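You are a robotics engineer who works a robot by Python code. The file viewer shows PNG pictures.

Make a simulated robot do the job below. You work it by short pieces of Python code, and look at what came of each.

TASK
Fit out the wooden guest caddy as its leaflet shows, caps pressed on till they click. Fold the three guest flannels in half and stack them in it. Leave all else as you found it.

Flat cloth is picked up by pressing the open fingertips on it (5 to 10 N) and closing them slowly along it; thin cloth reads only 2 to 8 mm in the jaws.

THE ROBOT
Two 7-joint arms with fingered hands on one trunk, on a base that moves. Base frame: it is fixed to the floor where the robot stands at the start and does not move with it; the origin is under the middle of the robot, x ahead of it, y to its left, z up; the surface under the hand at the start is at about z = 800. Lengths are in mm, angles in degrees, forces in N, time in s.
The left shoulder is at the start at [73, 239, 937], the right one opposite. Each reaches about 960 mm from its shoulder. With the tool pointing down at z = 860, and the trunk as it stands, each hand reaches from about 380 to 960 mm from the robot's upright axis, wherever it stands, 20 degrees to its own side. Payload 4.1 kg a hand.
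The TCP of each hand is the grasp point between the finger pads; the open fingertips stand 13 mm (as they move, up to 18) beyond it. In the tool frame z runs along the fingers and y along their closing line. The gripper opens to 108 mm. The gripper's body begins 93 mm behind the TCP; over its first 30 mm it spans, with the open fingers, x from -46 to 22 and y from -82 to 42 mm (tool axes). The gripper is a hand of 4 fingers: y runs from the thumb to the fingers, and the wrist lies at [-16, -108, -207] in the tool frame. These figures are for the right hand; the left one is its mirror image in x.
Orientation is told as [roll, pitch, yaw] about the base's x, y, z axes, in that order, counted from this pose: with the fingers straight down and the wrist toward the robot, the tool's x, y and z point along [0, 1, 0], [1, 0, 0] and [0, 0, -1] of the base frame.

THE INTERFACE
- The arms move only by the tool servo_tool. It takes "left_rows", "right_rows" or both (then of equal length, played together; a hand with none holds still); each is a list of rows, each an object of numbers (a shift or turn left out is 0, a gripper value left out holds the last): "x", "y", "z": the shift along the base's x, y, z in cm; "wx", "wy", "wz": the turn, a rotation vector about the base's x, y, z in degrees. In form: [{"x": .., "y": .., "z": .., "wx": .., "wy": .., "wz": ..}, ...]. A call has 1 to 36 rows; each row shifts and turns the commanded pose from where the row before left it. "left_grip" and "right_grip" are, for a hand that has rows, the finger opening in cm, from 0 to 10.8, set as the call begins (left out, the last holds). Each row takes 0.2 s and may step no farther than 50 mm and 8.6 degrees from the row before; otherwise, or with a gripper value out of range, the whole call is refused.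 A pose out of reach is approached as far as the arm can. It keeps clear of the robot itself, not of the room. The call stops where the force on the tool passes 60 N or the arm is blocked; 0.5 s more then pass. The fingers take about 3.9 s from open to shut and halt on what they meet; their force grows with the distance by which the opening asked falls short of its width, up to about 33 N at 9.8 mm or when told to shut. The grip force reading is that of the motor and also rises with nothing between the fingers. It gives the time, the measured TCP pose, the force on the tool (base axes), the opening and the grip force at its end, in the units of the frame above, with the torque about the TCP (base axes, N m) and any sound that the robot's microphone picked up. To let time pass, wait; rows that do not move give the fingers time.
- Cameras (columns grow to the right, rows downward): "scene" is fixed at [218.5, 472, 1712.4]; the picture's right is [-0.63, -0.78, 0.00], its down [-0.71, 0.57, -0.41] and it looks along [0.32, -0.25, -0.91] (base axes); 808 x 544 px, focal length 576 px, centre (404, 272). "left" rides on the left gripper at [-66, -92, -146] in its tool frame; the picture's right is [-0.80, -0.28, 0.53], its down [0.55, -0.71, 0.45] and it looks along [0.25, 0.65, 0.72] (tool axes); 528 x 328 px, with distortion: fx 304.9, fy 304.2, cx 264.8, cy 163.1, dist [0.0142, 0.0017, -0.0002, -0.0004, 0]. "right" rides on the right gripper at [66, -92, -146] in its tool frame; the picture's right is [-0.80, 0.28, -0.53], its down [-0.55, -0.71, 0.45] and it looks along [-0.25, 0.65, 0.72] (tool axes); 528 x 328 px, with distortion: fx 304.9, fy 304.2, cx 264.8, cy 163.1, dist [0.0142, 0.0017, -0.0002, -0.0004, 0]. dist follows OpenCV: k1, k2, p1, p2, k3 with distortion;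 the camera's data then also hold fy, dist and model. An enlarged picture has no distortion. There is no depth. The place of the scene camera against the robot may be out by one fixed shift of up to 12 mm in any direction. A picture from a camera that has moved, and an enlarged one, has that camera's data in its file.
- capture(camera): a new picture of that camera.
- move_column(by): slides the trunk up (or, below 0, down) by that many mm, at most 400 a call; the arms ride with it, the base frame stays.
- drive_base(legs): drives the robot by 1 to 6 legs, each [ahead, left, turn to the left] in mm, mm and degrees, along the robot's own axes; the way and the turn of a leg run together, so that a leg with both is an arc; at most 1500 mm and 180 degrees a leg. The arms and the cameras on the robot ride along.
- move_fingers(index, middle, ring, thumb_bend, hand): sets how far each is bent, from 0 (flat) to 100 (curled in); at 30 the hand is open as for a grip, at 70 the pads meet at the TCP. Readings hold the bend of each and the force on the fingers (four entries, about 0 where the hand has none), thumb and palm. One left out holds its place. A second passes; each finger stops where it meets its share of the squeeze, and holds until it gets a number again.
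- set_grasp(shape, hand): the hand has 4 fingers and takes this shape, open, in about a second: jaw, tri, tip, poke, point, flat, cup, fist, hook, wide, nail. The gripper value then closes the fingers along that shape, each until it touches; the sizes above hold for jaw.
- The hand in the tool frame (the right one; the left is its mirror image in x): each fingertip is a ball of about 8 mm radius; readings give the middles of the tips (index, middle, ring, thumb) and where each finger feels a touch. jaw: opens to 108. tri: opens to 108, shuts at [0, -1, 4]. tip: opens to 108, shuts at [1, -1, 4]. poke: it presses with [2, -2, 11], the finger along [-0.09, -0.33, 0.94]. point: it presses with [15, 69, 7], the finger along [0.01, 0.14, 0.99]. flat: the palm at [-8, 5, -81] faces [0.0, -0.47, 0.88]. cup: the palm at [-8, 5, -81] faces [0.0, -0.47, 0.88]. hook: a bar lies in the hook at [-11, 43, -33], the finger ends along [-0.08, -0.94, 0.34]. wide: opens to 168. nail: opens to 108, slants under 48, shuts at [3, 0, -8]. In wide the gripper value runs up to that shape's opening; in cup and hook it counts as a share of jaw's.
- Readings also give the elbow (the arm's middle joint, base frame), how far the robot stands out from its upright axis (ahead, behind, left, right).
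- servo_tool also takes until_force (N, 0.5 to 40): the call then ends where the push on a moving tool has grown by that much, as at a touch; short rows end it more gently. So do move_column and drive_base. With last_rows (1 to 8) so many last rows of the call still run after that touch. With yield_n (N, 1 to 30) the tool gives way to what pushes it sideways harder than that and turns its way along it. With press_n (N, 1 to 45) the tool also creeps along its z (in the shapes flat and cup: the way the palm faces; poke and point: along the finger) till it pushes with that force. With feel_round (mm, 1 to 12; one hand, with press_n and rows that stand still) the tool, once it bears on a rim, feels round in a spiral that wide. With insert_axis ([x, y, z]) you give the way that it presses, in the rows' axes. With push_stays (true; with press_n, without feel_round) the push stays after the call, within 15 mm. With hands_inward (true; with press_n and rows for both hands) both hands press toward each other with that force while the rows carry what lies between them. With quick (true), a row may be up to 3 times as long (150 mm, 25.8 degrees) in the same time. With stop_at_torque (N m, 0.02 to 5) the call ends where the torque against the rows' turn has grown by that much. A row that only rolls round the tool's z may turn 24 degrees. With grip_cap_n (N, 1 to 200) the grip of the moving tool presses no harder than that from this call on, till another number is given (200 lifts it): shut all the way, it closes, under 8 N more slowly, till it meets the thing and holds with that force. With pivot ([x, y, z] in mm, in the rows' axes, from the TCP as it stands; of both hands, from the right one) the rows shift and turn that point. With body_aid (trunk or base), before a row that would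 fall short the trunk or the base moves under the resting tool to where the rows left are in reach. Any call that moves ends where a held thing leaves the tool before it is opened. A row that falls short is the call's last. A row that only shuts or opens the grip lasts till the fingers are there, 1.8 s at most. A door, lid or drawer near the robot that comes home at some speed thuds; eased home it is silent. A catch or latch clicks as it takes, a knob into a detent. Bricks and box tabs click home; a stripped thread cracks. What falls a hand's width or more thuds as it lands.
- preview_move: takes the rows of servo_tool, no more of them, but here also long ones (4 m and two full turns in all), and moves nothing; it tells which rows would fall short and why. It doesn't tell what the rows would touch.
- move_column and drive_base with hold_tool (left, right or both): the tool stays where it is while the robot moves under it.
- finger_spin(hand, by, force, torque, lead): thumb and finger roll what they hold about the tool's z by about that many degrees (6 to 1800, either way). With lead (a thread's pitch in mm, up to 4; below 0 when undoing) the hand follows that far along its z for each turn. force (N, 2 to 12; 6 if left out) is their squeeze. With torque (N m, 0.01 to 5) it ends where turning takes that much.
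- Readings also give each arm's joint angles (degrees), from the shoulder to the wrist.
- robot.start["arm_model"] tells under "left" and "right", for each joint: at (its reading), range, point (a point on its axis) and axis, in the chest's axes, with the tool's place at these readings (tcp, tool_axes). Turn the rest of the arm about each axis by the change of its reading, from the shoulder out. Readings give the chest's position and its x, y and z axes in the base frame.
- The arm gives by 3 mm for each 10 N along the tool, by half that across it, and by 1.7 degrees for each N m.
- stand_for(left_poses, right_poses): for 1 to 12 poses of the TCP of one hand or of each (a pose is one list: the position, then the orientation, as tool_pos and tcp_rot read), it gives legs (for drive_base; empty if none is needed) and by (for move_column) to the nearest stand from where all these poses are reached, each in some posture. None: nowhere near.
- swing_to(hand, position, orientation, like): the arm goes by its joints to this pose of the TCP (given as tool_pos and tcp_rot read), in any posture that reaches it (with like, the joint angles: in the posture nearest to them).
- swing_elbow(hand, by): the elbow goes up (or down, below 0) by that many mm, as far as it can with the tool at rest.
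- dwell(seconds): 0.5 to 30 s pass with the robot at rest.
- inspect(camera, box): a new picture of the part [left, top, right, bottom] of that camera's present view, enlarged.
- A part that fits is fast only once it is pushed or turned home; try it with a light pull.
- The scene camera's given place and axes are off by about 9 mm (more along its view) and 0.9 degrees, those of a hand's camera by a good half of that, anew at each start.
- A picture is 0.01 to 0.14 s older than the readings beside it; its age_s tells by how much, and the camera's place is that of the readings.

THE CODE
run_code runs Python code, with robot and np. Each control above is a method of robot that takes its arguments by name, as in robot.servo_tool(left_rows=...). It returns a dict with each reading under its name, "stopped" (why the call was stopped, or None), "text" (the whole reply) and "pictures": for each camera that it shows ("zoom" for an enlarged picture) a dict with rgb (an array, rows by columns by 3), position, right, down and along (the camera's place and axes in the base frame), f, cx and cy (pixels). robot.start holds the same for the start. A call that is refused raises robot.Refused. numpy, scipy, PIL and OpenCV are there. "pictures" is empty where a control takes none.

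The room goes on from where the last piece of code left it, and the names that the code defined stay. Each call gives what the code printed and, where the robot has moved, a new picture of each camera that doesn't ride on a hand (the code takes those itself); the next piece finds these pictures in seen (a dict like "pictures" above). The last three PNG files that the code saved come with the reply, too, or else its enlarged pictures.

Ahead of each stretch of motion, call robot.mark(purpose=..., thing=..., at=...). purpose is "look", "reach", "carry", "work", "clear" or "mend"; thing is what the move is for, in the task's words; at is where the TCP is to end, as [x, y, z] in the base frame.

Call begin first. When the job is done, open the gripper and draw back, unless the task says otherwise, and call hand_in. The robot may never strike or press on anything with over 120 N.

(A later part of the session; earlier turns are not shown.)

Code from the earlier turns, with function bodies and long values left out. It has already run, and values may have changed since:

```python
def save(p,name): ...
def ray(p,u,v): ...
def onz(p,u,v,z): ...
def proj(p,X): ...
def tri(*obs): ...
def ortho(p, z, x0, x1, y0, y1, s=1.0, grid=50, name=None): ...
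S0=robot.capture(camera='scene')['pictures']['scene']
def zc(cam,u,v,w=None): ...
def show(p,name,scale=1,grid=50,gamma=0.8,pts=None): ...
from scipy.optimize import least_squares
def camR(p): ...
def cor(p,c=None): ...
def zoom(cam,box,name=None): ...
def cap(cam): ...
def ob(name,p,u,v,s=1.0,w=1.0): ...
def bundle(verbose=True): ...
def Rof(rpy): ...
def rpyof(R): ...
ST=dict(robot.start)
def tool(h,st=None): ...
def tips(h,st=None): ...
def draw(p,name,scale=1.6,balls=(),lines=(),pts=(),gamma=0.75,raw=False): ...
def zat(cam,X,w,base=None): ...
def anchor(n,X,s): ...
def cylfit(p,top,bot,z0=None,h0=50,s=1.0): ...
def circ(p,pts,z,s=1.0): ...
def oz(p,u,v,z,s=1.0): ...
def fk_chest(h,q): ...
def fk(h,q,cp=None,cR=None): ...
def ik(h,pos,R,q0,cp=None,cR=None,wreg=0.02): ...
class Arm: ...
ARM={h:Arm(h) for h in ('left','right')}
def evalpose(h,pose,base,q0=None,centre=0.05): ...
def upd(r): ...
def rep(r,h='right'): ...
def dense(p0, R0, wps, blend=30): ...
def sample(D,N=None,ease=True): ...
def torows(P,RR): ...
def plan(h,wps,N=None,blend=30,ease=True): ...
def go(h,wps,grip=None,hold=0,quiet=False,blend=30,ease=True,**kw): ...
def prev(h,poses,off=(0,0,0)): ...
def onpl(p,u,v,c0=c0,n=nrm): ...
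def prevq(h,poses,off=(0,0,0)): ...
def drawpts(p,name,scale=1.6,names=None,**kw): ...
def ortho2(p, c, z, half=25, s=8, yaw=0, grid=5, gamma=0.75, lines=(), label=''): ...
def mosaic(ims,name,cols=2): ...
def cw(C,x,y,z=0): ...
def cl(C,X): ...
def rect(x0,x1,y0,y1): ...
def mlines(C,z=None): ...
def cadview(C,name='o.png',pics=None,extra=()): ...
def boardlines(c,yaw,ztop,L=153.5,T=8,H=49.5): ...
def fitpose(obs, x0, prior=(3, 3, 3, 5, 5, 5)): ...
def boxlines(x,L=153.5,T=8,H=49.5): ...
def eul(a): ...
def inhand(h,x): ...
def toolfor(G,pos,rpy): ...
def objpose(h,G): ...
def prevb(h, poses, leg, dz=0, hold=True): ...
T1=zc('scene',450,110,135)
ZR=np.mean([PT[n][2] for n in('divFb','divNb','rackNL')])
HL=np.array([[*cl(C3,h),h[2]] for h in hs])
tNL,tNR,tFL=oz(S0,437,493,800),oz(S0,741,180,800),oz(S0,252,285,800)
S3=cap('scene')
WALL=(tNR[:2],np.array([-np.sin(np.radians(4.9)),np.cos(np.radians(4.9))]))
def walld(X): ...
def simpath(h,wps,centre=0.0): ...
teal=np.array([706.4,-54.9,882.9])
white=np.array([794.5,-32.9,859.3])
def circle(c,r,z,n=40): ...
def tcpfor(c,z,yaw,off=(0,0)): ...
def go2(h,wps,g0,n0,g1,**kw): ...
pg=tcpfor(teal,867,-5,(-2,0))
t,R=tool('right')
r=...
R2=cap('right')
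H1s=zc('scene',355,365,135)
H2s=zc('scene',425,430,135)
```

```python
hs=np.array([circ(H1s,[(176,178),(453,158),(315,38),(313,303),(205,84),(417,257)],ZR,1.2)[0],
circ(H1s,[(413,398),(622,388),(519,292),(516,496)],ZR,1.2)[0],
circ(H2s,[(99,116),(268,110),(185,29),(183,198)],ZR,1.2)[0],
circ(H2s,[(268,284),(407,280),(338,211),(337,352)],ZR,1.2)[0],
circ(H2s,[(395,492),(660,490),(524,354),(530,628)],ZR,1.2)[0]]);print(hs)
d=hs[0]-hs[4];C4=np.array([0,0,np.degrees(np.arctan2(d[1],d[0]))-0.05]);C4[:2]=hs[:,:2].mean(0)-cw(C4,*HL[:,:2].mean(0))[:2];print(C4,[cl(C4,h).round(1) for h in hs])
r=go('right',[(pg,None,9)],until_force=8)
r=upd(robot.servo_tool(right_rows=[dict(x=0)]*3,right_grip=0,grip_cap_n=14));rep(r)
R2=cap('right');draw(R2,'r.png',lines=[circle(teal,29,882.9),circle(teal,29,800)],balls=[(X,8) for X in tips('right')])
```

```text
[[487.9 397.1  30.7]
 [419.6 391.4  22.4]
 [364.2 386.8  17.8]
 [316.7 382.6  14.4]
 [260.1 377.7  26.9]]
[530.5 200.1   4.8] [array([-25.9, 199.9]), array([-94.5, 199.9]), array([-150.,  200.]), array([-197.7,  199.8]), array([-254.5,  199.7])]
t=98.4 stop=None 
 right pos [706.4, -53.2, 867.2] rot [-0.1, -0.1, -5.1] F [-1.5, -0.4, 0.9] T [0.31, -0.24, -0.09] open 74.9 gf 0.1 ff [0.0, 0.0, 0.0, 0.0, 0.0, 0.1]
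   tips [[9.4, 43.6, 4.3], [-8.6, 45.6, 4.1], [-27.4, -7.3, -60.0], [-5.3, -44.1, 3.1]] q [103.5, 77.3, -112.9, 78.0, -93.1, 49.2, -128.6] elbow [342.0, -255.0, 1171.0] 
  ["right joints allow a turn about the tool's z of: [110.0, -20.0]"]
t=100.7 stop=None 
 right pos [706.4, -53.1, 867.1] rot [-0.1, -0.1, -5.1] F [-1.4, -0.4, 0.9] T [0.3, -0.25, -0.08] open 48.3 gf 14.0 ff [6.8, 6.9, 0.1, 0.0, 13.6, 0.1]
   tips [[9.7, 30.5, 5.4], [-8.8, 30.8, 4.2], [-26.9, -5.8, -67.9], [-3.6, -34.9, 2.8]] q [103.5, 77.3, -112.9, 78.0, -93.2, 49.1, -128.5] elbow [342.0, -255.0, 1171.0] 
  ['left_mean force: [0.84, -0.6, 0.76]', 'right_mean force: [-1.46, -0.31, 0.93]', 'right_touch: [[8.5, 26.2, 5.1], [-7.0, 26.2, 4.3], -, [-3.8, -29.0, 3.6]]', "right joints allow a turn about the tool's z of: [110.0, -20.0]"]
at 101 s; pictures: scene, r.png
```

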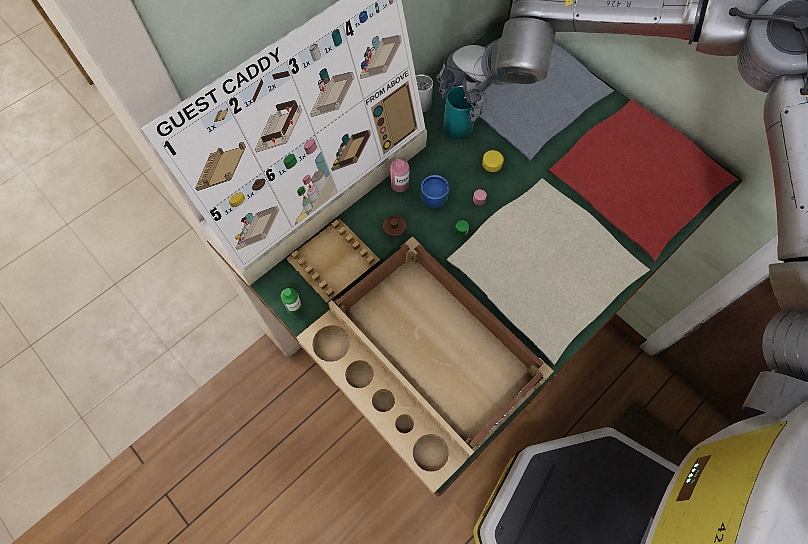

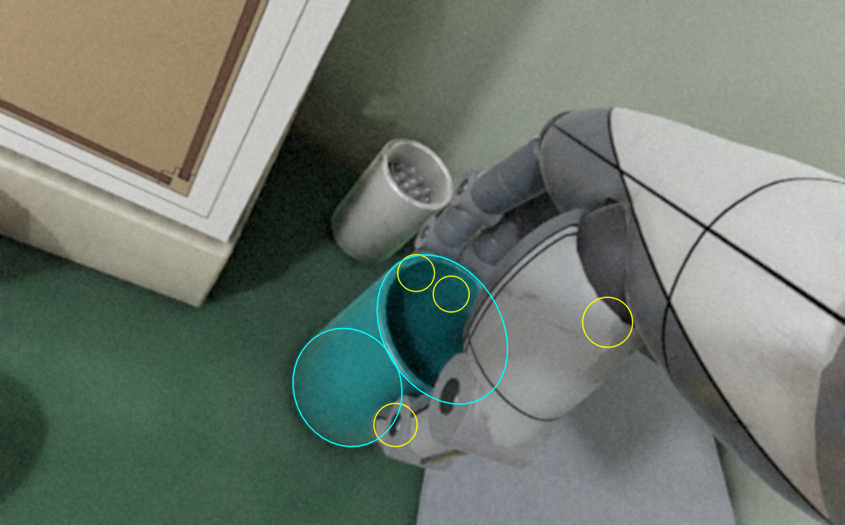

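```python
t,R=tool('right');Gc=inhand('right',np.array([teal[0],teal[1],800,0,0,0]))
h1=hs[0]
robot.mark(purpose='carry',thing='teal cup',at=[h1[0],h1[1],878])
pA,RA_=toolfor(Gc,[h1[0],h1[1],885],[0,0,5]);pB,_=toolfor(Gc,[h1[0],h1[1],846],[0,0,5])
r=go('right',[(t+[0,0,40],None,14,20),([625,-10,955],None,30,40),(pA,RA_,36,14),(pB,RA_,9)],hold=1)
def cyllines(x,r,h):
    R=eul(x[3:]);return [[x[:3]+R@np.array(P) for P in circle((0,0),r,z)] for z in (0,h)]
xc=objpose('right',Gc);print(xc,h1)
LN=cyllines(xc,29,82.9)+[circle(h1,h1[2],ZR)]
K1=zat('right',xc[:3]+[0,0,25],200);draw(K1,'a.png',lines=LN)
K3=zat('scene',xc[:3]+[0,0,25],135,S0);draw(K3,'c.png',1.2,lines=LN)
```

```text
t=106.0 stop=None 
 right pos [487.0, 399.3, 913.4] rot [0.2, -0.1, 0.2] F [0.3, 1.3, 1.0] T [-0.02, 0.19, 0.05] open 48.0 gf 13.8 ff [6.7, 7.1, 0.0, 0.0, 13.4, 0.1]
   tips [[10.0, 31.4, 4.3], [-8.8, 30.8, 4.2], [-27.3, -5.1, -70.7], [-3.6, -34.9, 2.8]] q [119.7, 29.4, -104.5, 78.3, -90.9, 71.4, -87.1] elbow [352.0, 67.0, 1234.0] 
  ['right_touch: [[7.6, 26.0, 3.5], [-6.8, 25.5, 4.1], -, [-2.8, -30.6, 2.3]]', "right joints allow a turn about the tool's z of: [80.0, -70.0]"]
[487.2 397.9 846.3   0.3  -0.    5.3] [487.9 397.1  30.7]
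at 106 s; pictures: scene, a.png, c.png
```

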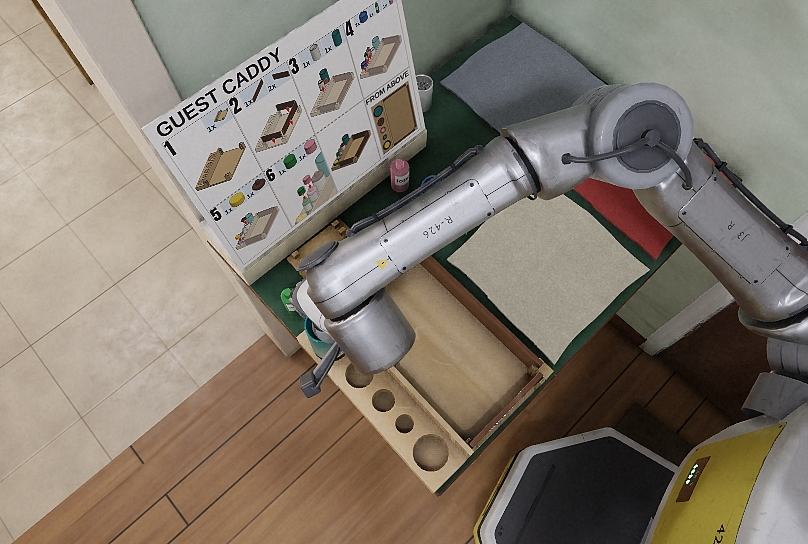

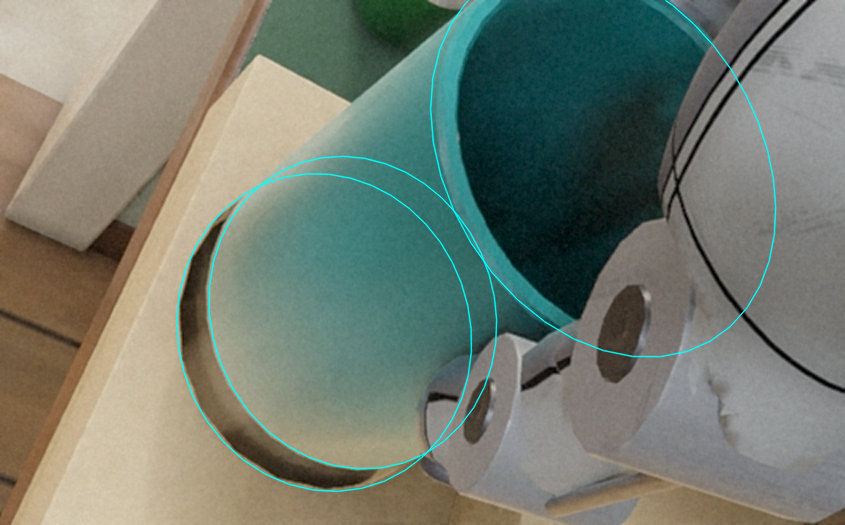

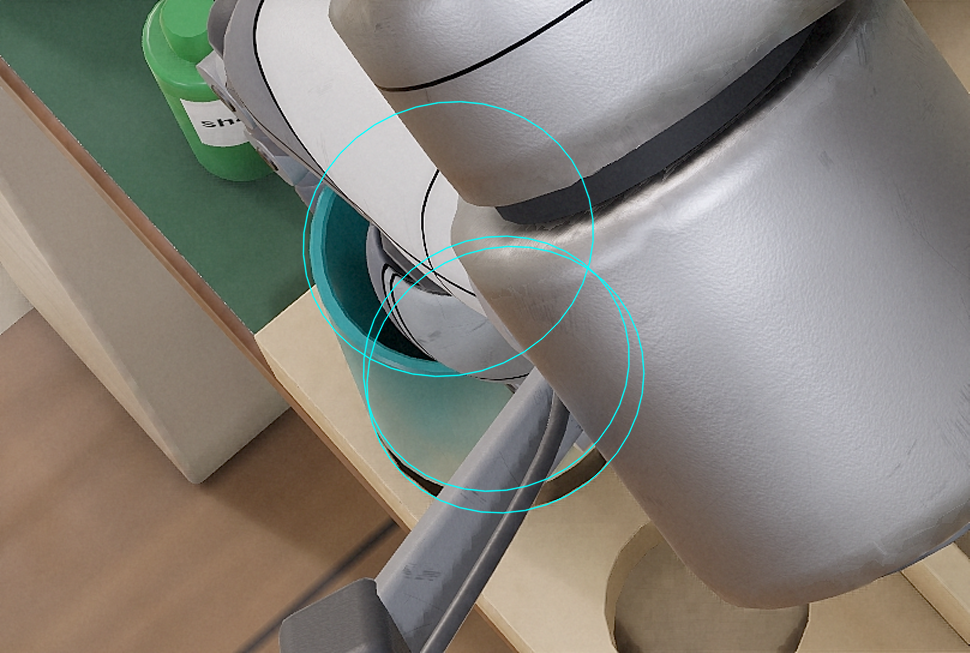

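```python
p1,_=toolfor(Gc,[h1[0],h1[1]+0.2,837],[0,0,5]);p2,_=toolfor(Gc,[h1[0],h1[1]+0.2,808.5],[0,0,5])
r=go('right',[(p1,RA_,5,0),(p2,RA_,5)],until_force=6)
xc=objpose('right',Gc);print(xc,h1)
```

```text
t=109.1 stop=stopped in row 10 (right hand): the force on the tool changed by as much as was asked; the commanded pose now lies on the row's line, as far along as the tool got 
 right pos [488.2, 399.9, 878.7] rot [-0.2, -0.1, -0.3] F [-0.7, -1.8, 1.8] T [0.5, 0.06, 0.13] open 48.6 gf 14.3 ff [6.5, 7.3, 0.0, 0.0, 13.7, 0.1]
   tips [[9.7, 30.4, 4.4], [-8.8, 30.8, 4.2], [-27.3, -5.1, -70.7], [-3.6, -34.9, 2.8]] q [117.4, 27.6, -105.7, 78.5, -93.1, 70.2, -84.3] elbow [358.0, 77.0, 1217.0] 
  ['right_touch: [[8.5, 26.6, 3.9], [-6.9, 25.4, 4.0], -, [-2.5, -30.3, 3.1]]', "right joints allow a turn about the tool's z of: [90.0, -70.0]", "stopped in row 10 (right hand): the force on the tool changed by as much as was asked; the commanded pose now lies on the row's line, as far along as the tool got"]
[488.4 398.  811.6  -0.1   0.    4.8] [487.9 397.1  30.7]
at 109 s; pictures: scene
```

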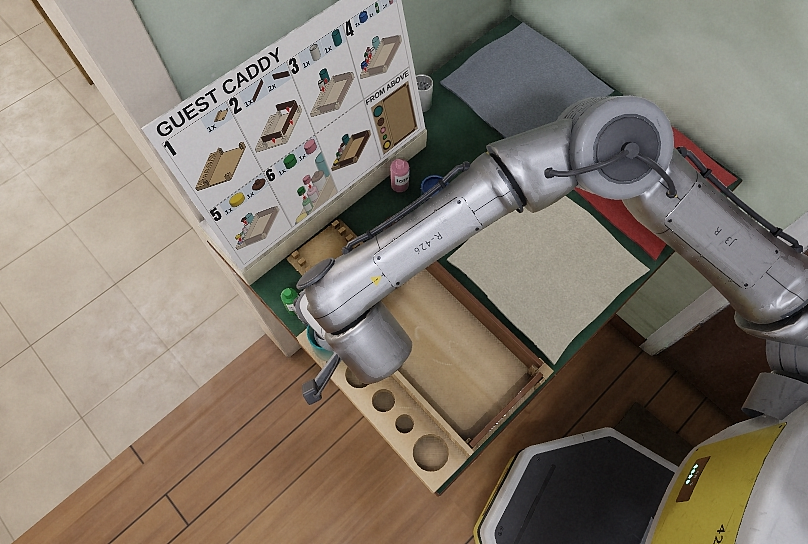

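```python
t,R=tool('right')
for yw in (-65,-75,-85):
    print(yw,prevq('right',[[t[0],t[1],930,0,0,0],[780,-30,900,0,0,0],[794,-33,855,0,0,0],[794,-33,900,0,0,0],[680,-30,950,0,0,-10],[420,391,950,0,0,yw],[420,391,868,0,0,yw]]))
robot.mark(purpose='clear',thing='teal cup',at=[t[0],t[1],925])
r=upd(robot.servo_tool(right_rows=[dict(x=0)],right_grip=6.8));rep(r)
```

```text
-65 every row is in reach
-75 every row is in reach
-85 every row is in reach
t=110.5 stop=None 
 right pos [488.3, 399.0, 877.5] rot [-0.2, -0.2, -0.3] F [-0.4, -1.1, 1.1] T [0.37, 0.1, 0.07] open 67.8 gf 0.0 ff [0.0, 0.1, 0.0, 0.0, 0.1, 0.0]
   tips [[9.0, 42.0, 4.3], [-8.2, 41.1, 3.9], [-27.0, -7.8, -61.3], [-4.4, -42.6, 3.2]] q [117.3, 27.7, -105.8, 78.7, -93.3, 70.1, -84.1] elbow [358.0, 76.0, 1217.0] 
  ['left_mean force: [2.1, -1.8, 1.15]', 'right_mean force: [-0.49, -1.16, 1.72]', "right joints allow a turn about the tool's z of: [90.0, -70.0]"]
at 111 s; pictures: scene
```

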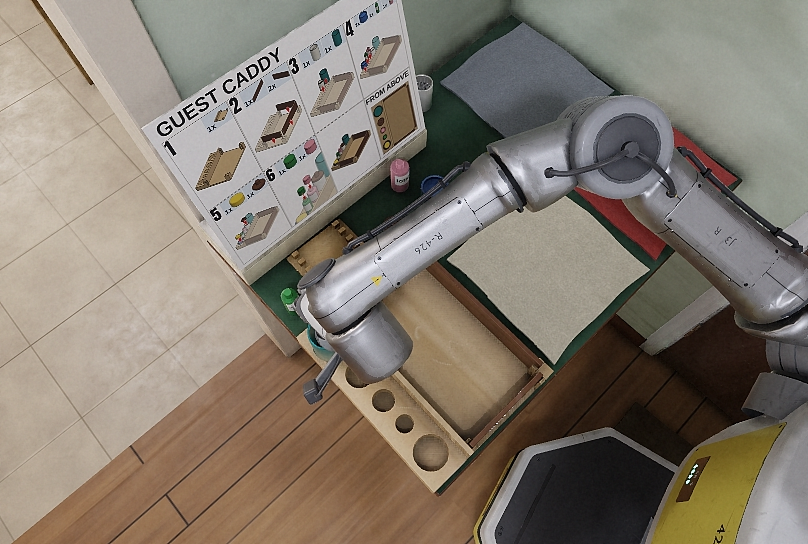

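```python
for uv in [(332,80),(445,0)]: print('wall',oz(T1,*uv,800,1.2))
for uv in [(315,584),(230,650)]: print('foot',oz(T1,*uv,800,1.2))
W1=zc('scene',470,50,150);show(W1,'a.png',1.2)
draw(R2,'r.png',2.0,lines=[circle(white,21,859.3),circle(white,21,800)],gamma=0.55)
```

```text
wall [842.5 -90.7 800. ]
wall [ 845.6 -135.5  800. ]
foot [708.4  23.7 800. ]
foot [705.8  55.1 800. ]
at 111 s; pictures: a.png, r.png
```

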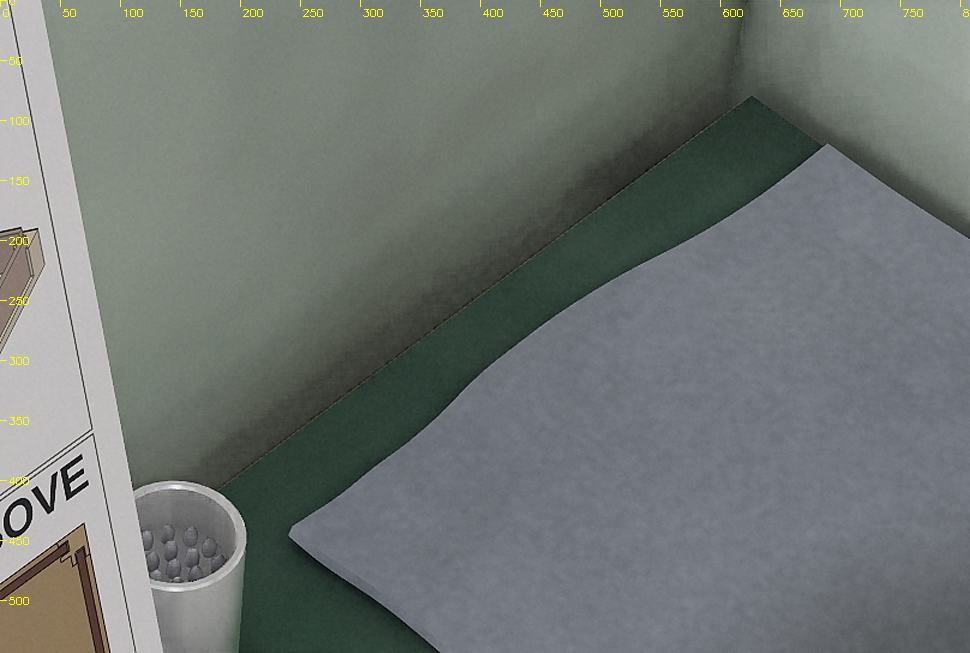

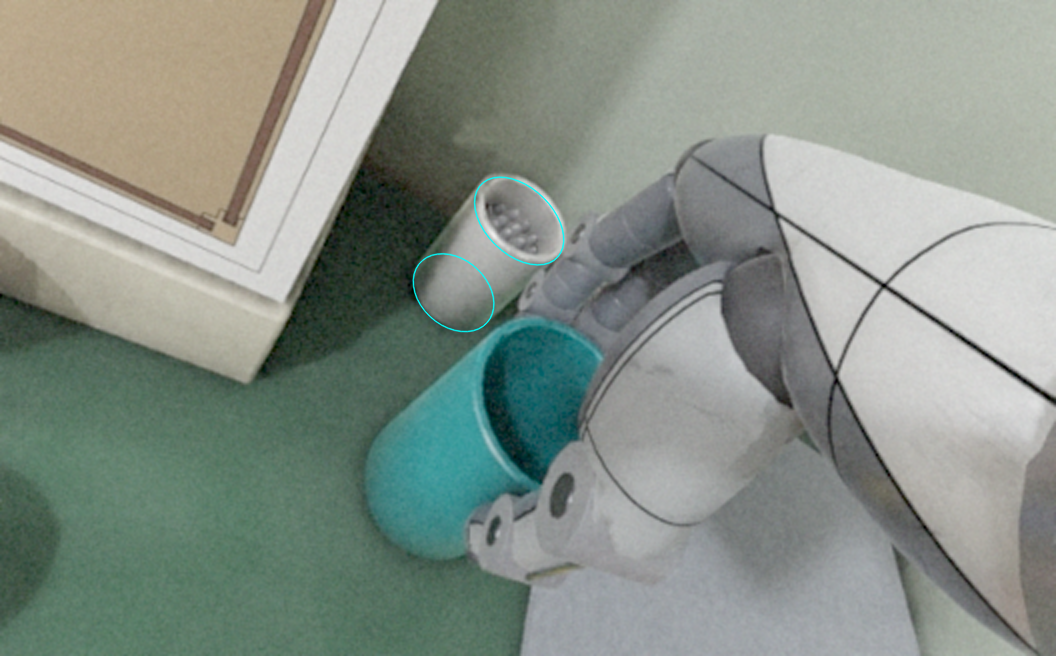

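```python
Rw=Rof([0,-14,5]);u=np.array([np.cos(np.radians(5)),np.sin(np.radians(5)),0])
pw=np.array([white[0],white[1],843.2])-24.6*u
robot.mark(purpose='reach',thing='white cup of cotton buds',at=list(pw))
t,R=tool('right')
r=go('right',[([t[0],t[1],925],None,14,18),([650,-15,925],[0,-8,5],42,50),(pw+[-6,0,42],Rw,20)],quiet=True)
r=upd(robot.move_fingers(index=34,middle=34.5,thumb_bend=66,hand='right'));rep(r);print(r['right_bend'],tips('right'))
WL=[[[838+(-33-y)*0.075,y,z] for y in (-90,20)] for z in (800,860,890)]
K1=zat('right',white+[10,0,10],200);draw(K1,'a.png',lines=[circle(white,21.2,859.3),circle(white,21.2,800)]+WL,balls=[(X,8) for X in tips('right')])
K3=zat('scene',white+[0,0,40],135,S0);draw(K3,'c.png',1.2,lines=[circle(white,21.2,859.3)]+WL,balls=[(X,8) for X in tips('right')])
```

```text
t=116.5 stop=None 
 right pos [764.4, -34.8, 885.4] rot [-0.1, -13.8, 5.0] F [-1.8, 0.2, 1.0] T [0.15, -0.08, 0.0] open 49.9 gf 0.2 ff [0.0, 0.0, 0.0, 0.0, 0.0, 0.1]
   tips [[9.4, 51.9, 4.7], [-9.3, 56.1, 4.0], [-27.8, -7.9, -59.4], [0.3, -13.3, 3.5]] q [103.3, 75.2, -114.7, 74.4, -99.5, 33.0, -131.1] elbow [350.0, -244.0, 1169.0] 
  ['left_mean force: [1.58, -0.82, 1.86]', 'right_mean force: [-1.76, 0.24, 1.04]']
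[38.0, 34.0, 95.0, 66.0] [[814.9 -21.  893.2]
 [820.4 -39.2 894.9]
 [745.  -64.3 941.2]
 [752.3 -35.6 878.8]]
at 116 s; pictures: scene, a.png, c.png
```

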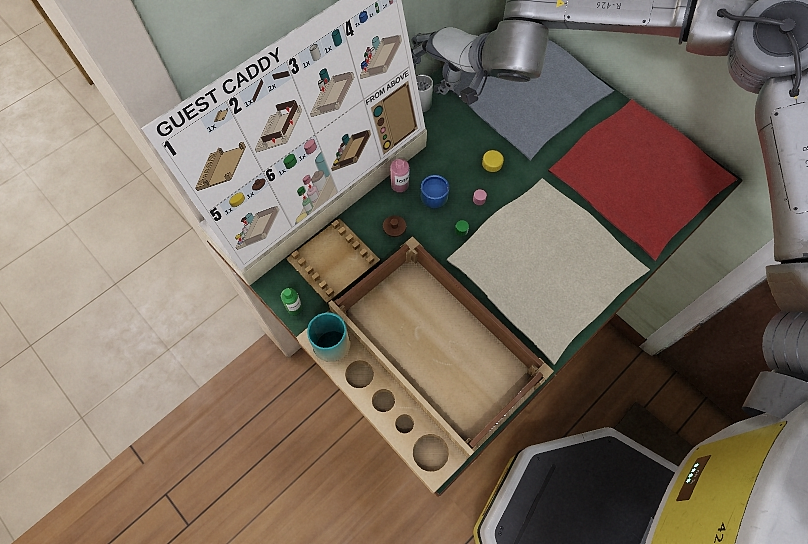

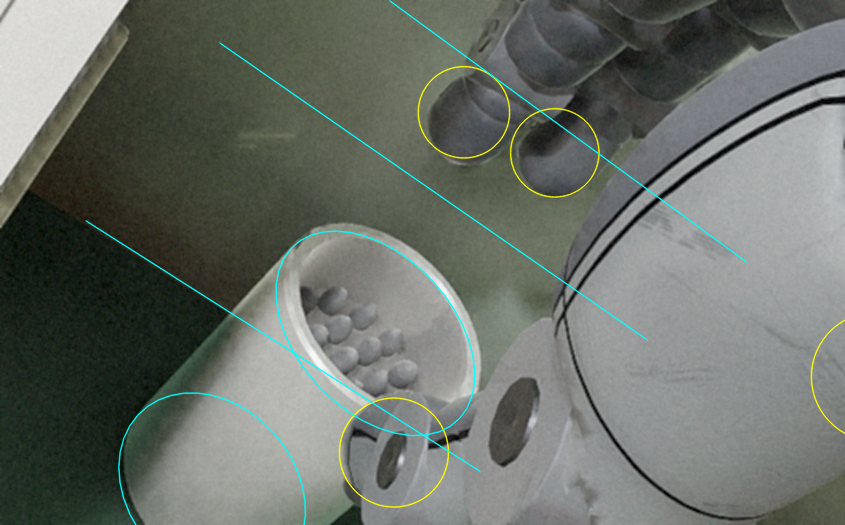

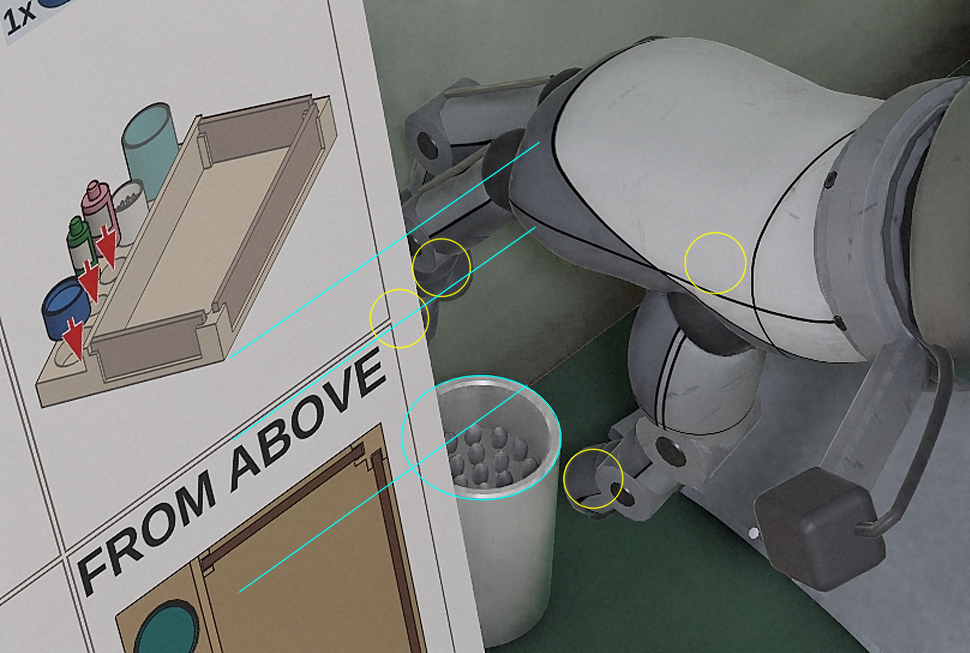

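```python
def cylfit2(obs,x0,r,h,free_r=False):
    # obs: (pic,scale,level 0=bottom 1=top,[(u,v)...]); x=(x,y,z0)
    def f(x):
        o=[]
        for p,s,lev,pts in obs:
            q=cor(p)
            for u,v in pts: o.append(np.linalg.norm(onz(q,(u+.5)/s-.5,(v+.5)/s-.5,x[2]+lev*h)[:2]-x[:2])-(x[3] if free_r else r))
        return np.array(o)
    s_=least_squares(f,list(x0)+([r] if free_r else []));print('res',s_.fun.round(1));return s_.x
print(cylfit2([(K1,1.6,1,[(340,223),(481,360),(278,285),(420,250),(300,238),(310,370)]),(K3,1.2,1,[(561,438),(482,376),(482,499),(537,394),(537,482)])],[794,-33,800],21,59.3,True))
r=upd(robot.move_fingers(index=32,hand='right'));rep(r);print(r['right_bend'],tips('right'))
```

```text
res [-0.5  0.9 -0.3  1.7 -1.   0.7 -0.6 -0.6  0.7 -1.   0. ]
[790.6 -30.8 805.4  20.8]
t=117.8 stop=None 
 right pos [764.4, -34.8, 885.4] rot [-0.1, -13.8, 5.0] F [-1.8, 0.3, 1.0] T [0.12, -0.08, 0.0] open 57.9 gf 0.0 ff [0.0, 0.0, 0.1, 0.1, 0.1, 0.0]
   tips [[9.1, 58.1, 4.3], [-9.3, 56.1, 4.0], [-27.8, -7.9, -59.4], [0.3, -13.3, 3.5]] q [103.3, 75.2, -114.7, 74.4, -99.5, 33.0, -131.1] elbow [350.0, -244.0, 1169.0] 
  ['left_mean force: [1.61, -0.8, 1.84]', 'right_mean force: [-1.8, 0.22, 1.04]']
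[31.0, 34.0, 95.0, 67.0] [[820.8 -20.7 895.1]
 [820.4 -39.2 894.9]
 [745.  -64.3 941.2]
 [752.3 -35.6 878.8]]
at 118 s; pictures: scene
```

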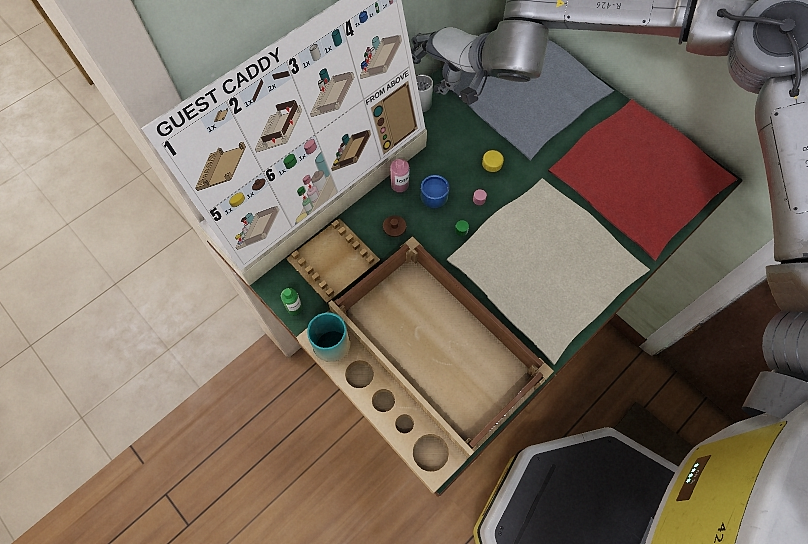

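```python
t,R=tool('right');white=np.array([793.5,-32.2,861])
r=go('right',[(t+[4.2,0.6,-15],Rw,6,4),(t+[4.2,0.6,-41.5],Rw,6)],until_force=6);print(tips('right'))
K1=zat('right',white+[0,0,-10],200);draw(K1,'a.png',lines=[circle(white,21,861),circle(white,21,800)],balls=[(X,8) for X in tips('right')])
```

```text
t=120.1 stop=None 
 right pos [768.8, -34.6, 843.8] rot [0.2, -14.0, 5.0] F [0.3, 0.4, 0.0] T [0.08, 0.03, -0.02] open 59.8 gf 0.1 ff [0.1, 0.1, 0.0, 0.0, 0.0, 0.1]
   tips [[9.0, 61.0, 3.6], [-9.3, 56.1, 4.0], [-27.8, -7.9, -59.4], [0.3, -13.3, 3.5]] q [99.4, 73.4, -114.9, 73.8, -104.0, 29.6, -125.8] elbow [360.0, -237.0, 1153.0] 
  ["right joints allow a turn about the tool's z of: [120.0, 0.0]"]
[[827.8 -20.4 855.1]
 [824.8 -39.  853.5]
 [749.3 -64.4 899.4]
 [756.8 -35.3 837.2]]
at 120 s; pictures: scene, a.png
```

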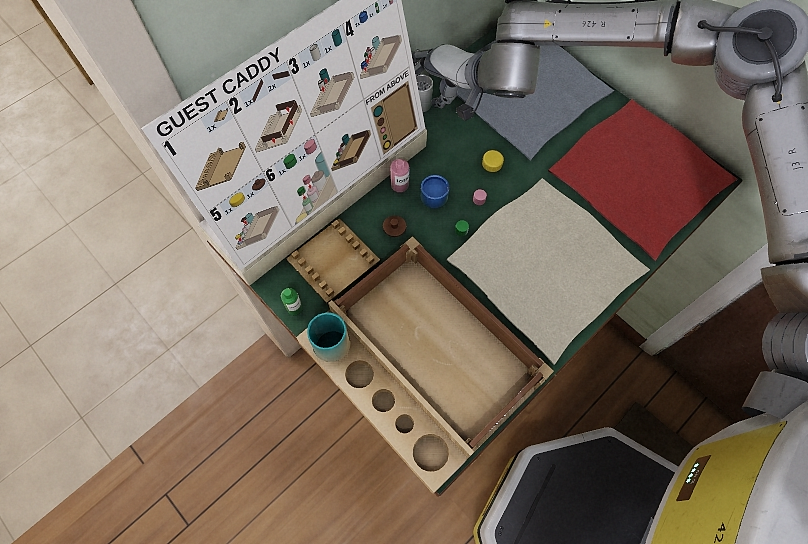

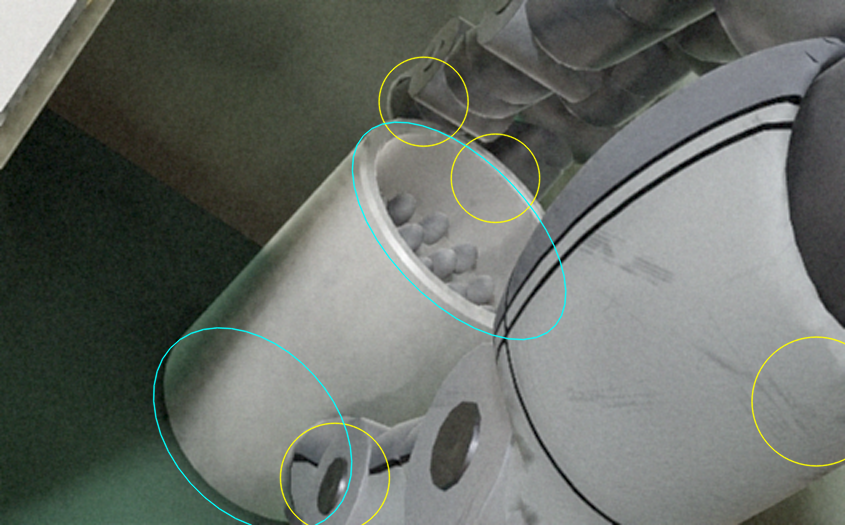

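```python
r=upd(robot.move_fingers(index=50,middle=50,thumb_bend=86,hand='right'));rep(r);print(r['right_bend'],tips('right'))
K1=zat('right',white+[0,0,-10],200);draw(K1,'a.png',lines=[circle(white,21,861),circle(white,21,800)],balls=[(X,8) for X in tips('right')])
K3=zat('scene',white+[0,0,0],135,S0);draw(K3,'c.png',1.2,lines=[circle(white,21,861),circle(white,21,800)])
```

```text
t=121.9 stop=None 
 right pos [768.6, -34.1, 844.5] rot [0.3, -14.3, 5.0] F [1.2, -0.1, 1.5] T [0.16, -0.19, 0.01] open 44.2 gf 14.5 ff [10.3, 5.9, 0.0, 0.1, 11.9, 0.0]
   tips [[11.8, 59.4, 4.1], [-9.9, 51.3, 5.1], [-27.8, -7.9, -59.4], [2.7, 0.9, -0.4]] q [99.4, 73.4, -114.9, 74.0, -104.7, 29.4, -125.1] elbow [360.0, -237.0, 1153.0] 
  ['left_mean force: [1.63, -0.87, 1.85]', 'right_mean force: [0.49, 0.32, 0.46]', 'right_touch: [[9.7, 49.2, -6.2], [-8.1, 46.0, 3.5], -, [2.6, 5.4, 1.2]]']
[31.0, 38.0, 95.0, 75.0] [[825.9 -17.2 855.3]
 [820.2 -39.5 852.2]
 [748.8 -64.  900. ]
 [769.1 -31.3 845.1]]
at 122 s; pictures: scene, a.png, c.png
```

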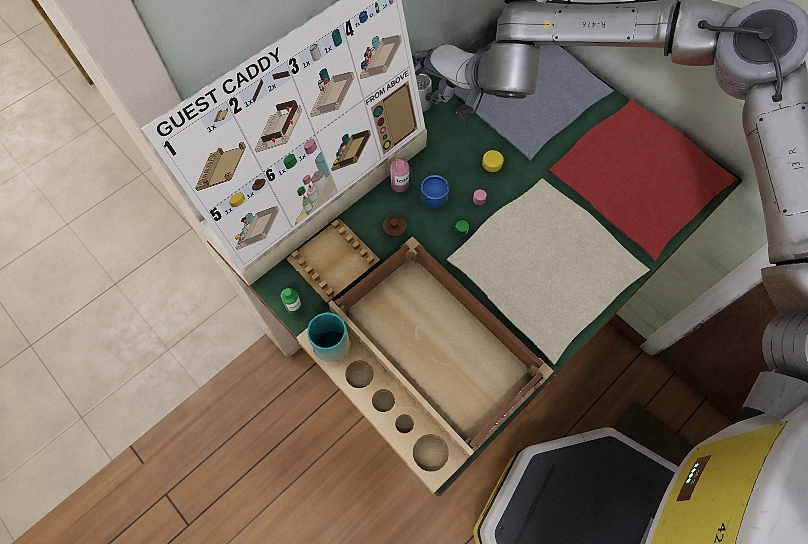

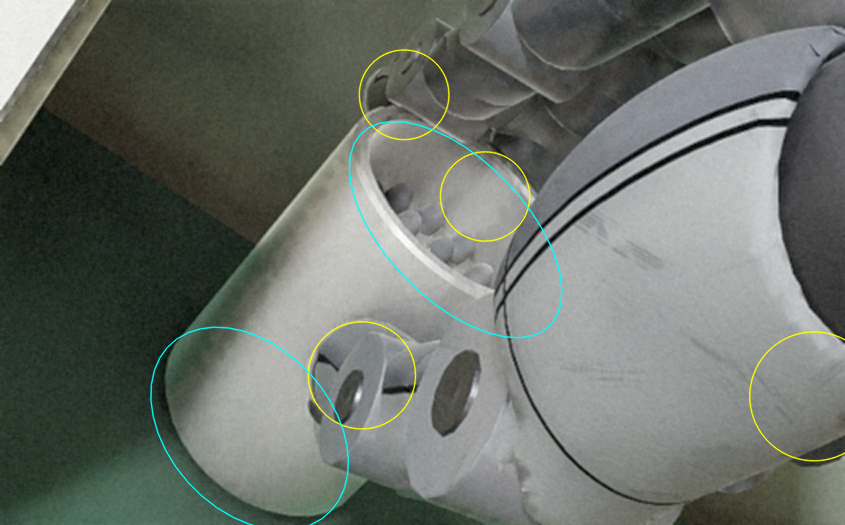

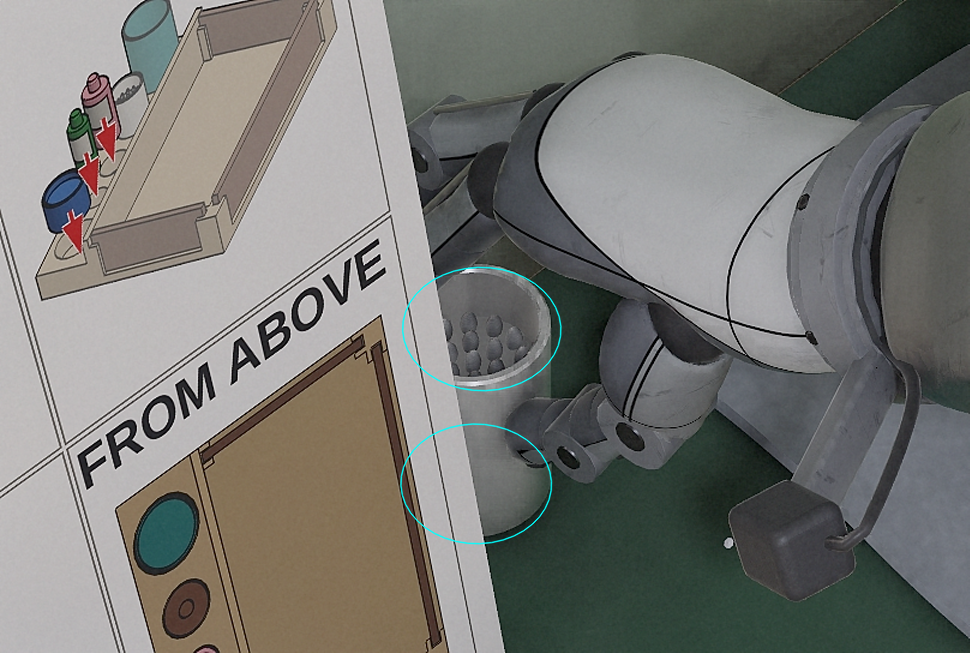

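```python
t,R=tool('right');Gc=inhand('right',np.array([white[0]+2,white[1]+1,801,0,0,0]))
h2=hs[1]
robot.mark(purpose='carry',thing='white cup of cotton buds',at=[h2[0],h2[1],856])
dy=-52
pA,RA_=toolfor(Gc,[h2[0]-8,h2[1],905],[0,0,dy]);pB,_=toolfor(Gc,[h2[0]-3,h2[1],868],[0,0,dy])
r=go('right',[(t+[-6,0,18],None,7,8),([740,-36,915],None,20,30),([610,-10,945],Rof([0,-14,-5]),32,50),(pA+[-10,-40,0],RA_,36,25),(pB,RA_,12)],hold=1)
xc=objpose('right',Gc);print(xc,h2)
LN=cyllines(xc,21,61)+[circle(h2,h2[2],ZR)]
K1=zat('right',xc[:3]+[0,0,15],220);draw(K1,'a.png',lines=LN)
K3=zat('scene',xc[:3]+[0,0,25],135,S0);draw(K3,'c.png',1.2,lines=LN)
```

```text
t=128.4 stop=None 
 right pos [397.1, 411.7, 910.5] rot [-0.1, -14.2, -47.0] F [-0.7, -0.4, -1.4] T [0.27, -0.04, 0.23] open 43.8 gf 13.6 ff [8.5, 6.1, 0.0, 0.0, 12.4, 0.0]
   tips [[11.8, 58.6, 4.4], [-9.9, 51.3, 5.1], [-27.8, -7.9, -59.4], [2.7, 0.9, -0.4]] q [124.0, 6.3, -107.9, 61.5, -79.4, 106.9, -47.8] elbow [278.0, 201.0, 1207.0] 
  ['right_touch: [[9.8, 50.4, -6.6], [-7.9, 46.5, 3.0], -, [3.0, 6.0, 0.2]]', "right joints allow a turn about the tool's z of: [0.0, -130.0]"]
[415.6 392.1 867.   -0.4   0.1 -52.1] [419.6 391.4  22.4]
at 128 s; pictures: scene, a.png, c.png
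```

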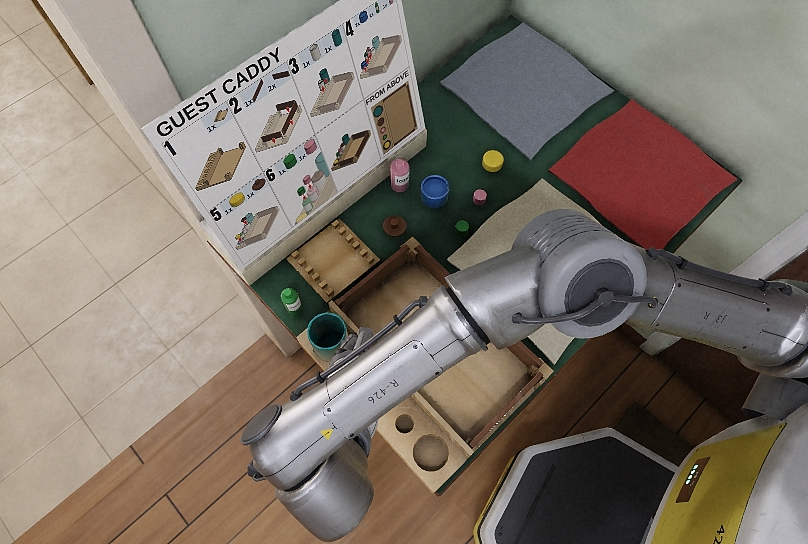

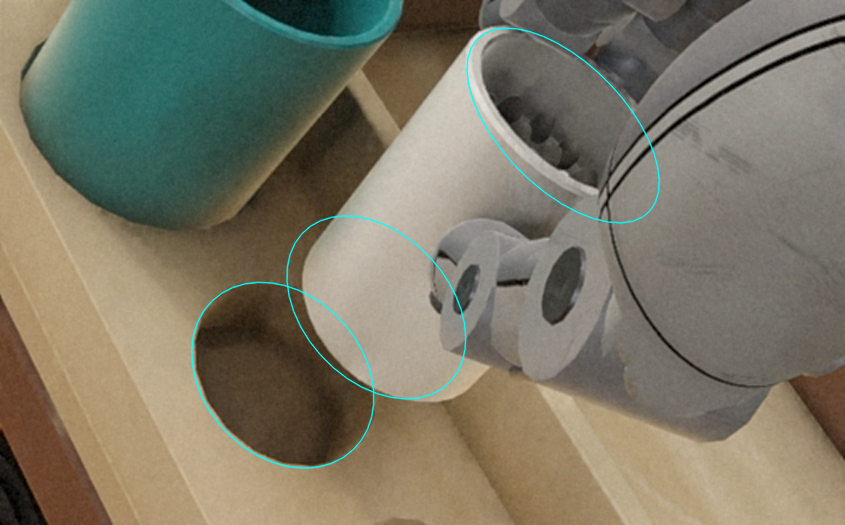

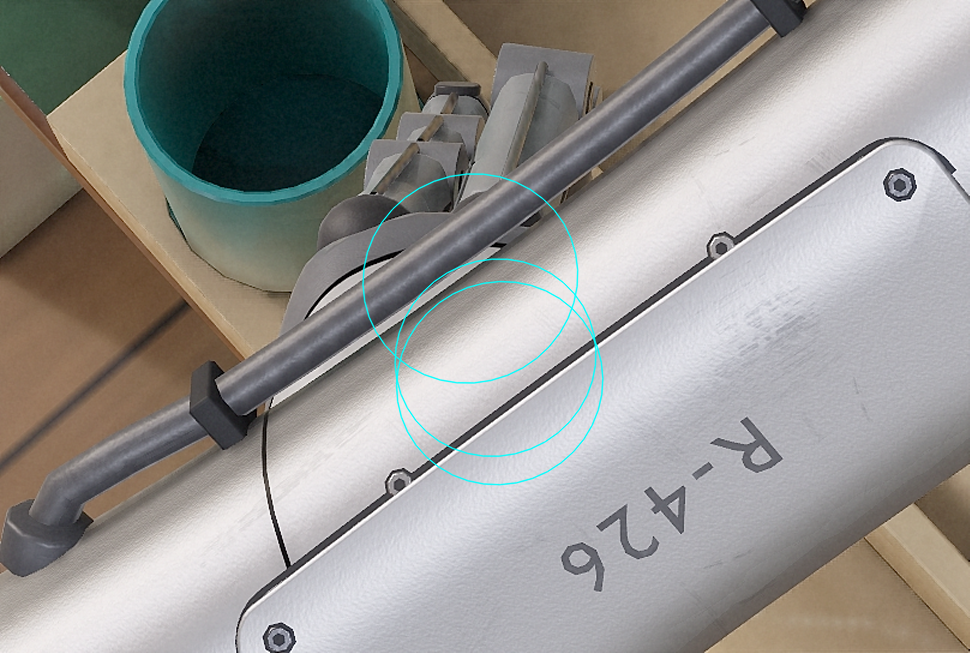

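```python
K1=zat('right',xc[:3]+[0,0,32],170);show(K1,'a.png',2.0,gamma=0.9)
```

```text
at 128 s; pictures: a.png
```

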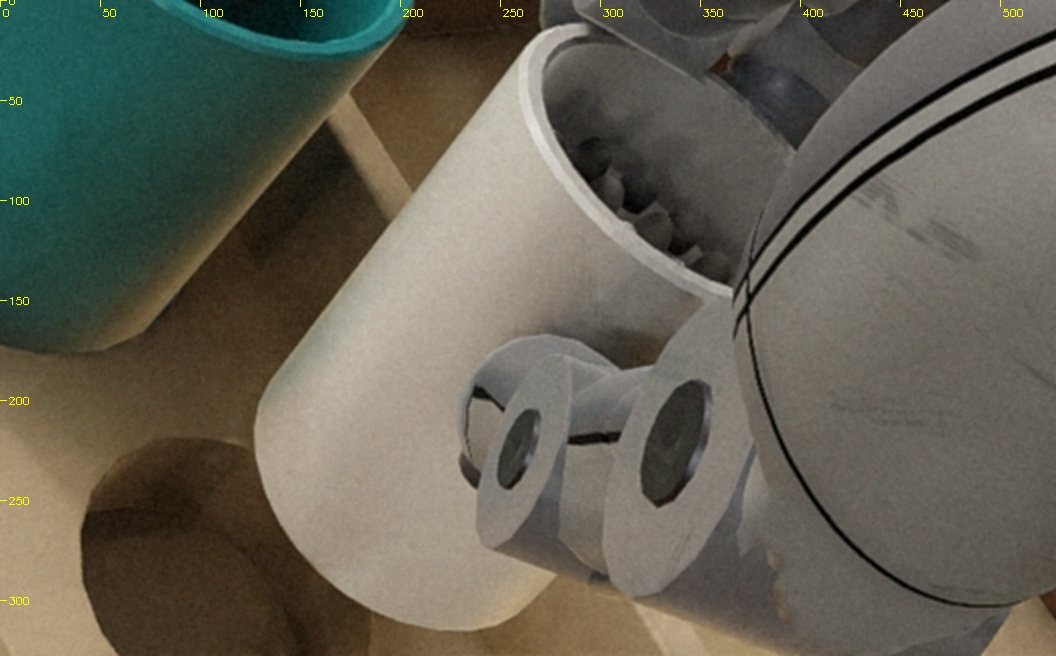

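```python
def cylpose(obs,x0,r,h,contacts=(),free=(),prior=(4,4,3,8,8),cs=0.7):
    # obs: (pic,scale,kind,pts); kind: 'side', or (height,radius offset) of a circle. x=(base centre, roll, pitch)
    O=[(kind,[ray(cor(p),(u+.5)/s-.5,(v+.5)/s-.5) for u,v in pts]) for p,s,kind,pts in obs]
    x0=np.array(x0[:5],float);an=np.linspace(0,2*np.pi,721)
    def f(x,full=True):
        R=eul([x[3],x[4],0]);ax=R[:,2];o=[];rr=r+(x[5] if 'r' in free else 0);hh=h+(x[6] if 'h' in free else 0)
        for kind,rays in O:
            for O_,d in rays:
                if kind=='side':
                    n=np.cross(d,ax);n/=np.linalg.norm(n);o.append(abs((O_-x[:3])@n)-rr)
                else:
                    lev,dr=kind;c=x[:3]+ax*(lev if lev>=0 else hh+lev+1);X=O_+d*((c-O_)@ax)/(d@ax);e=X-c;ne=np.linalg.norm(e);e/=ne
                    tn_=np.cross(ax,e);n=np.cross(d,tn_);n/=np.linalg.norm(n);o.append((ne-rr-dr)*abs(n@e))
        o=[v/0.3 for v in o]
        for X in contacts:
            e=X-x[:3];o.append((np.linalg.norm(e-ax*(e@ax))-(rr-0.5))/cs)
        if full: o+=list((x[:5]-x0)/prior)+[x[5]/0.7,x[6]/2]
        return np.array(o)
    s=least_squares(f,list(x0)+[0,0],loss='soft_l1',f_scale=2);print('res',f(s.x,False).round(1),'sd',np.sqrt(np.diag(np.linalg.inv(s.jac.T@s.jac))).round(1),'dr,dh',s.x[5:]);return np.array([*s.x[:5],0])
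def touches(h,idx):
    t,R=tool(h);return [t+R@np.array(ST[h+'_touch'][i],float) for i in idx]
print(ST['right_touch'])
x=cylpose([(K1,2,'side',[(510,70),(390,225),(275,375),(550,580)]),(K1,2,(0.7,-0.3),[(254,440),(275,520),(340,593),(450,631),(505,620)]),(K1,2,(-1.4,0),[(570,24),(535,40),(740,97),(790,148)]),(K1,2,(-1,-0.3),[(517,85),(545,165),(620,245),(700,290)])],xc,20.8,61,touches('right',[1,3]),free='rh')
print(x,xc)
draw(K1,'a.png',2.0,lines=cyllines(x,20.8,61)+[circle(h2,h2[2],ZR)])
```

```text
[[9.8, 50.4, -6.6], [-7.9, 46.5, 3.0], None, [3.0, 6.0, 0.2]]
res [-0.7  0.   0.5 -0.1 -0.2  0.2  0.3 -0.6  0.3  0.  -1.   0.   0.3  0.7  1.   0.1 -1.6  0.7  1. ] sd [0.3 0.6 0.7 0.4 0.3 0.1 0.5] dr,dh [0.  0.5]
[412.1 391.4 868.3  -1.3   4.5   0. ] [415.6 392.1 867.   -0.4   0.1 -52.1]
at 128 s; pictures: a.png
```

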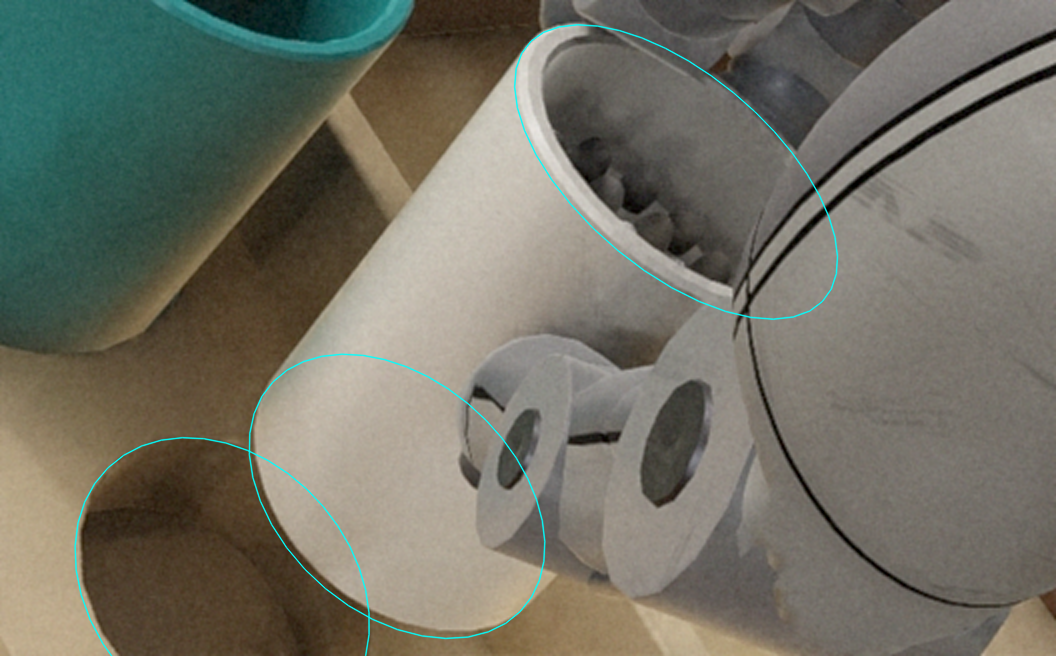

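```python
Gc=inhand('right',x)
def pv(h,wps):
    r=robot.preview_move(**{h+'_rows':plan(h,wps)});return r['text'].split('\n')[0]
best=None
for dy in (0,4,8,12):
    pB,RA_=toolfor(Gc,[h2[0],h2[1],836],[0,0,dy]);pA,_=toolfor(Gc,[h2[0]-1,h2[1],855],[0,0,dy]);pC,_=toolfor(Gc,[h2[0],h2[1],811],[0,0,dy])
    s=pv('right',[(pA,RA_,6,4),(pB,RA_,6),(pC,RA_,6)]);print(dy,rpyof(RA_),s)
    if best is None and s.startswith('every'): best=dy
print(best)
```

```text
0 [  4.2 -16.3 -48.2] every row is in reach
4 [  4.2 -16.3 -44.2] every row is in reach
8 [  4.2 -16.3 -40.2] every row is in reach
12 [  4.2 -16.3 -36.2] every row is in reach
0
at 128 s; pictures: scene
```

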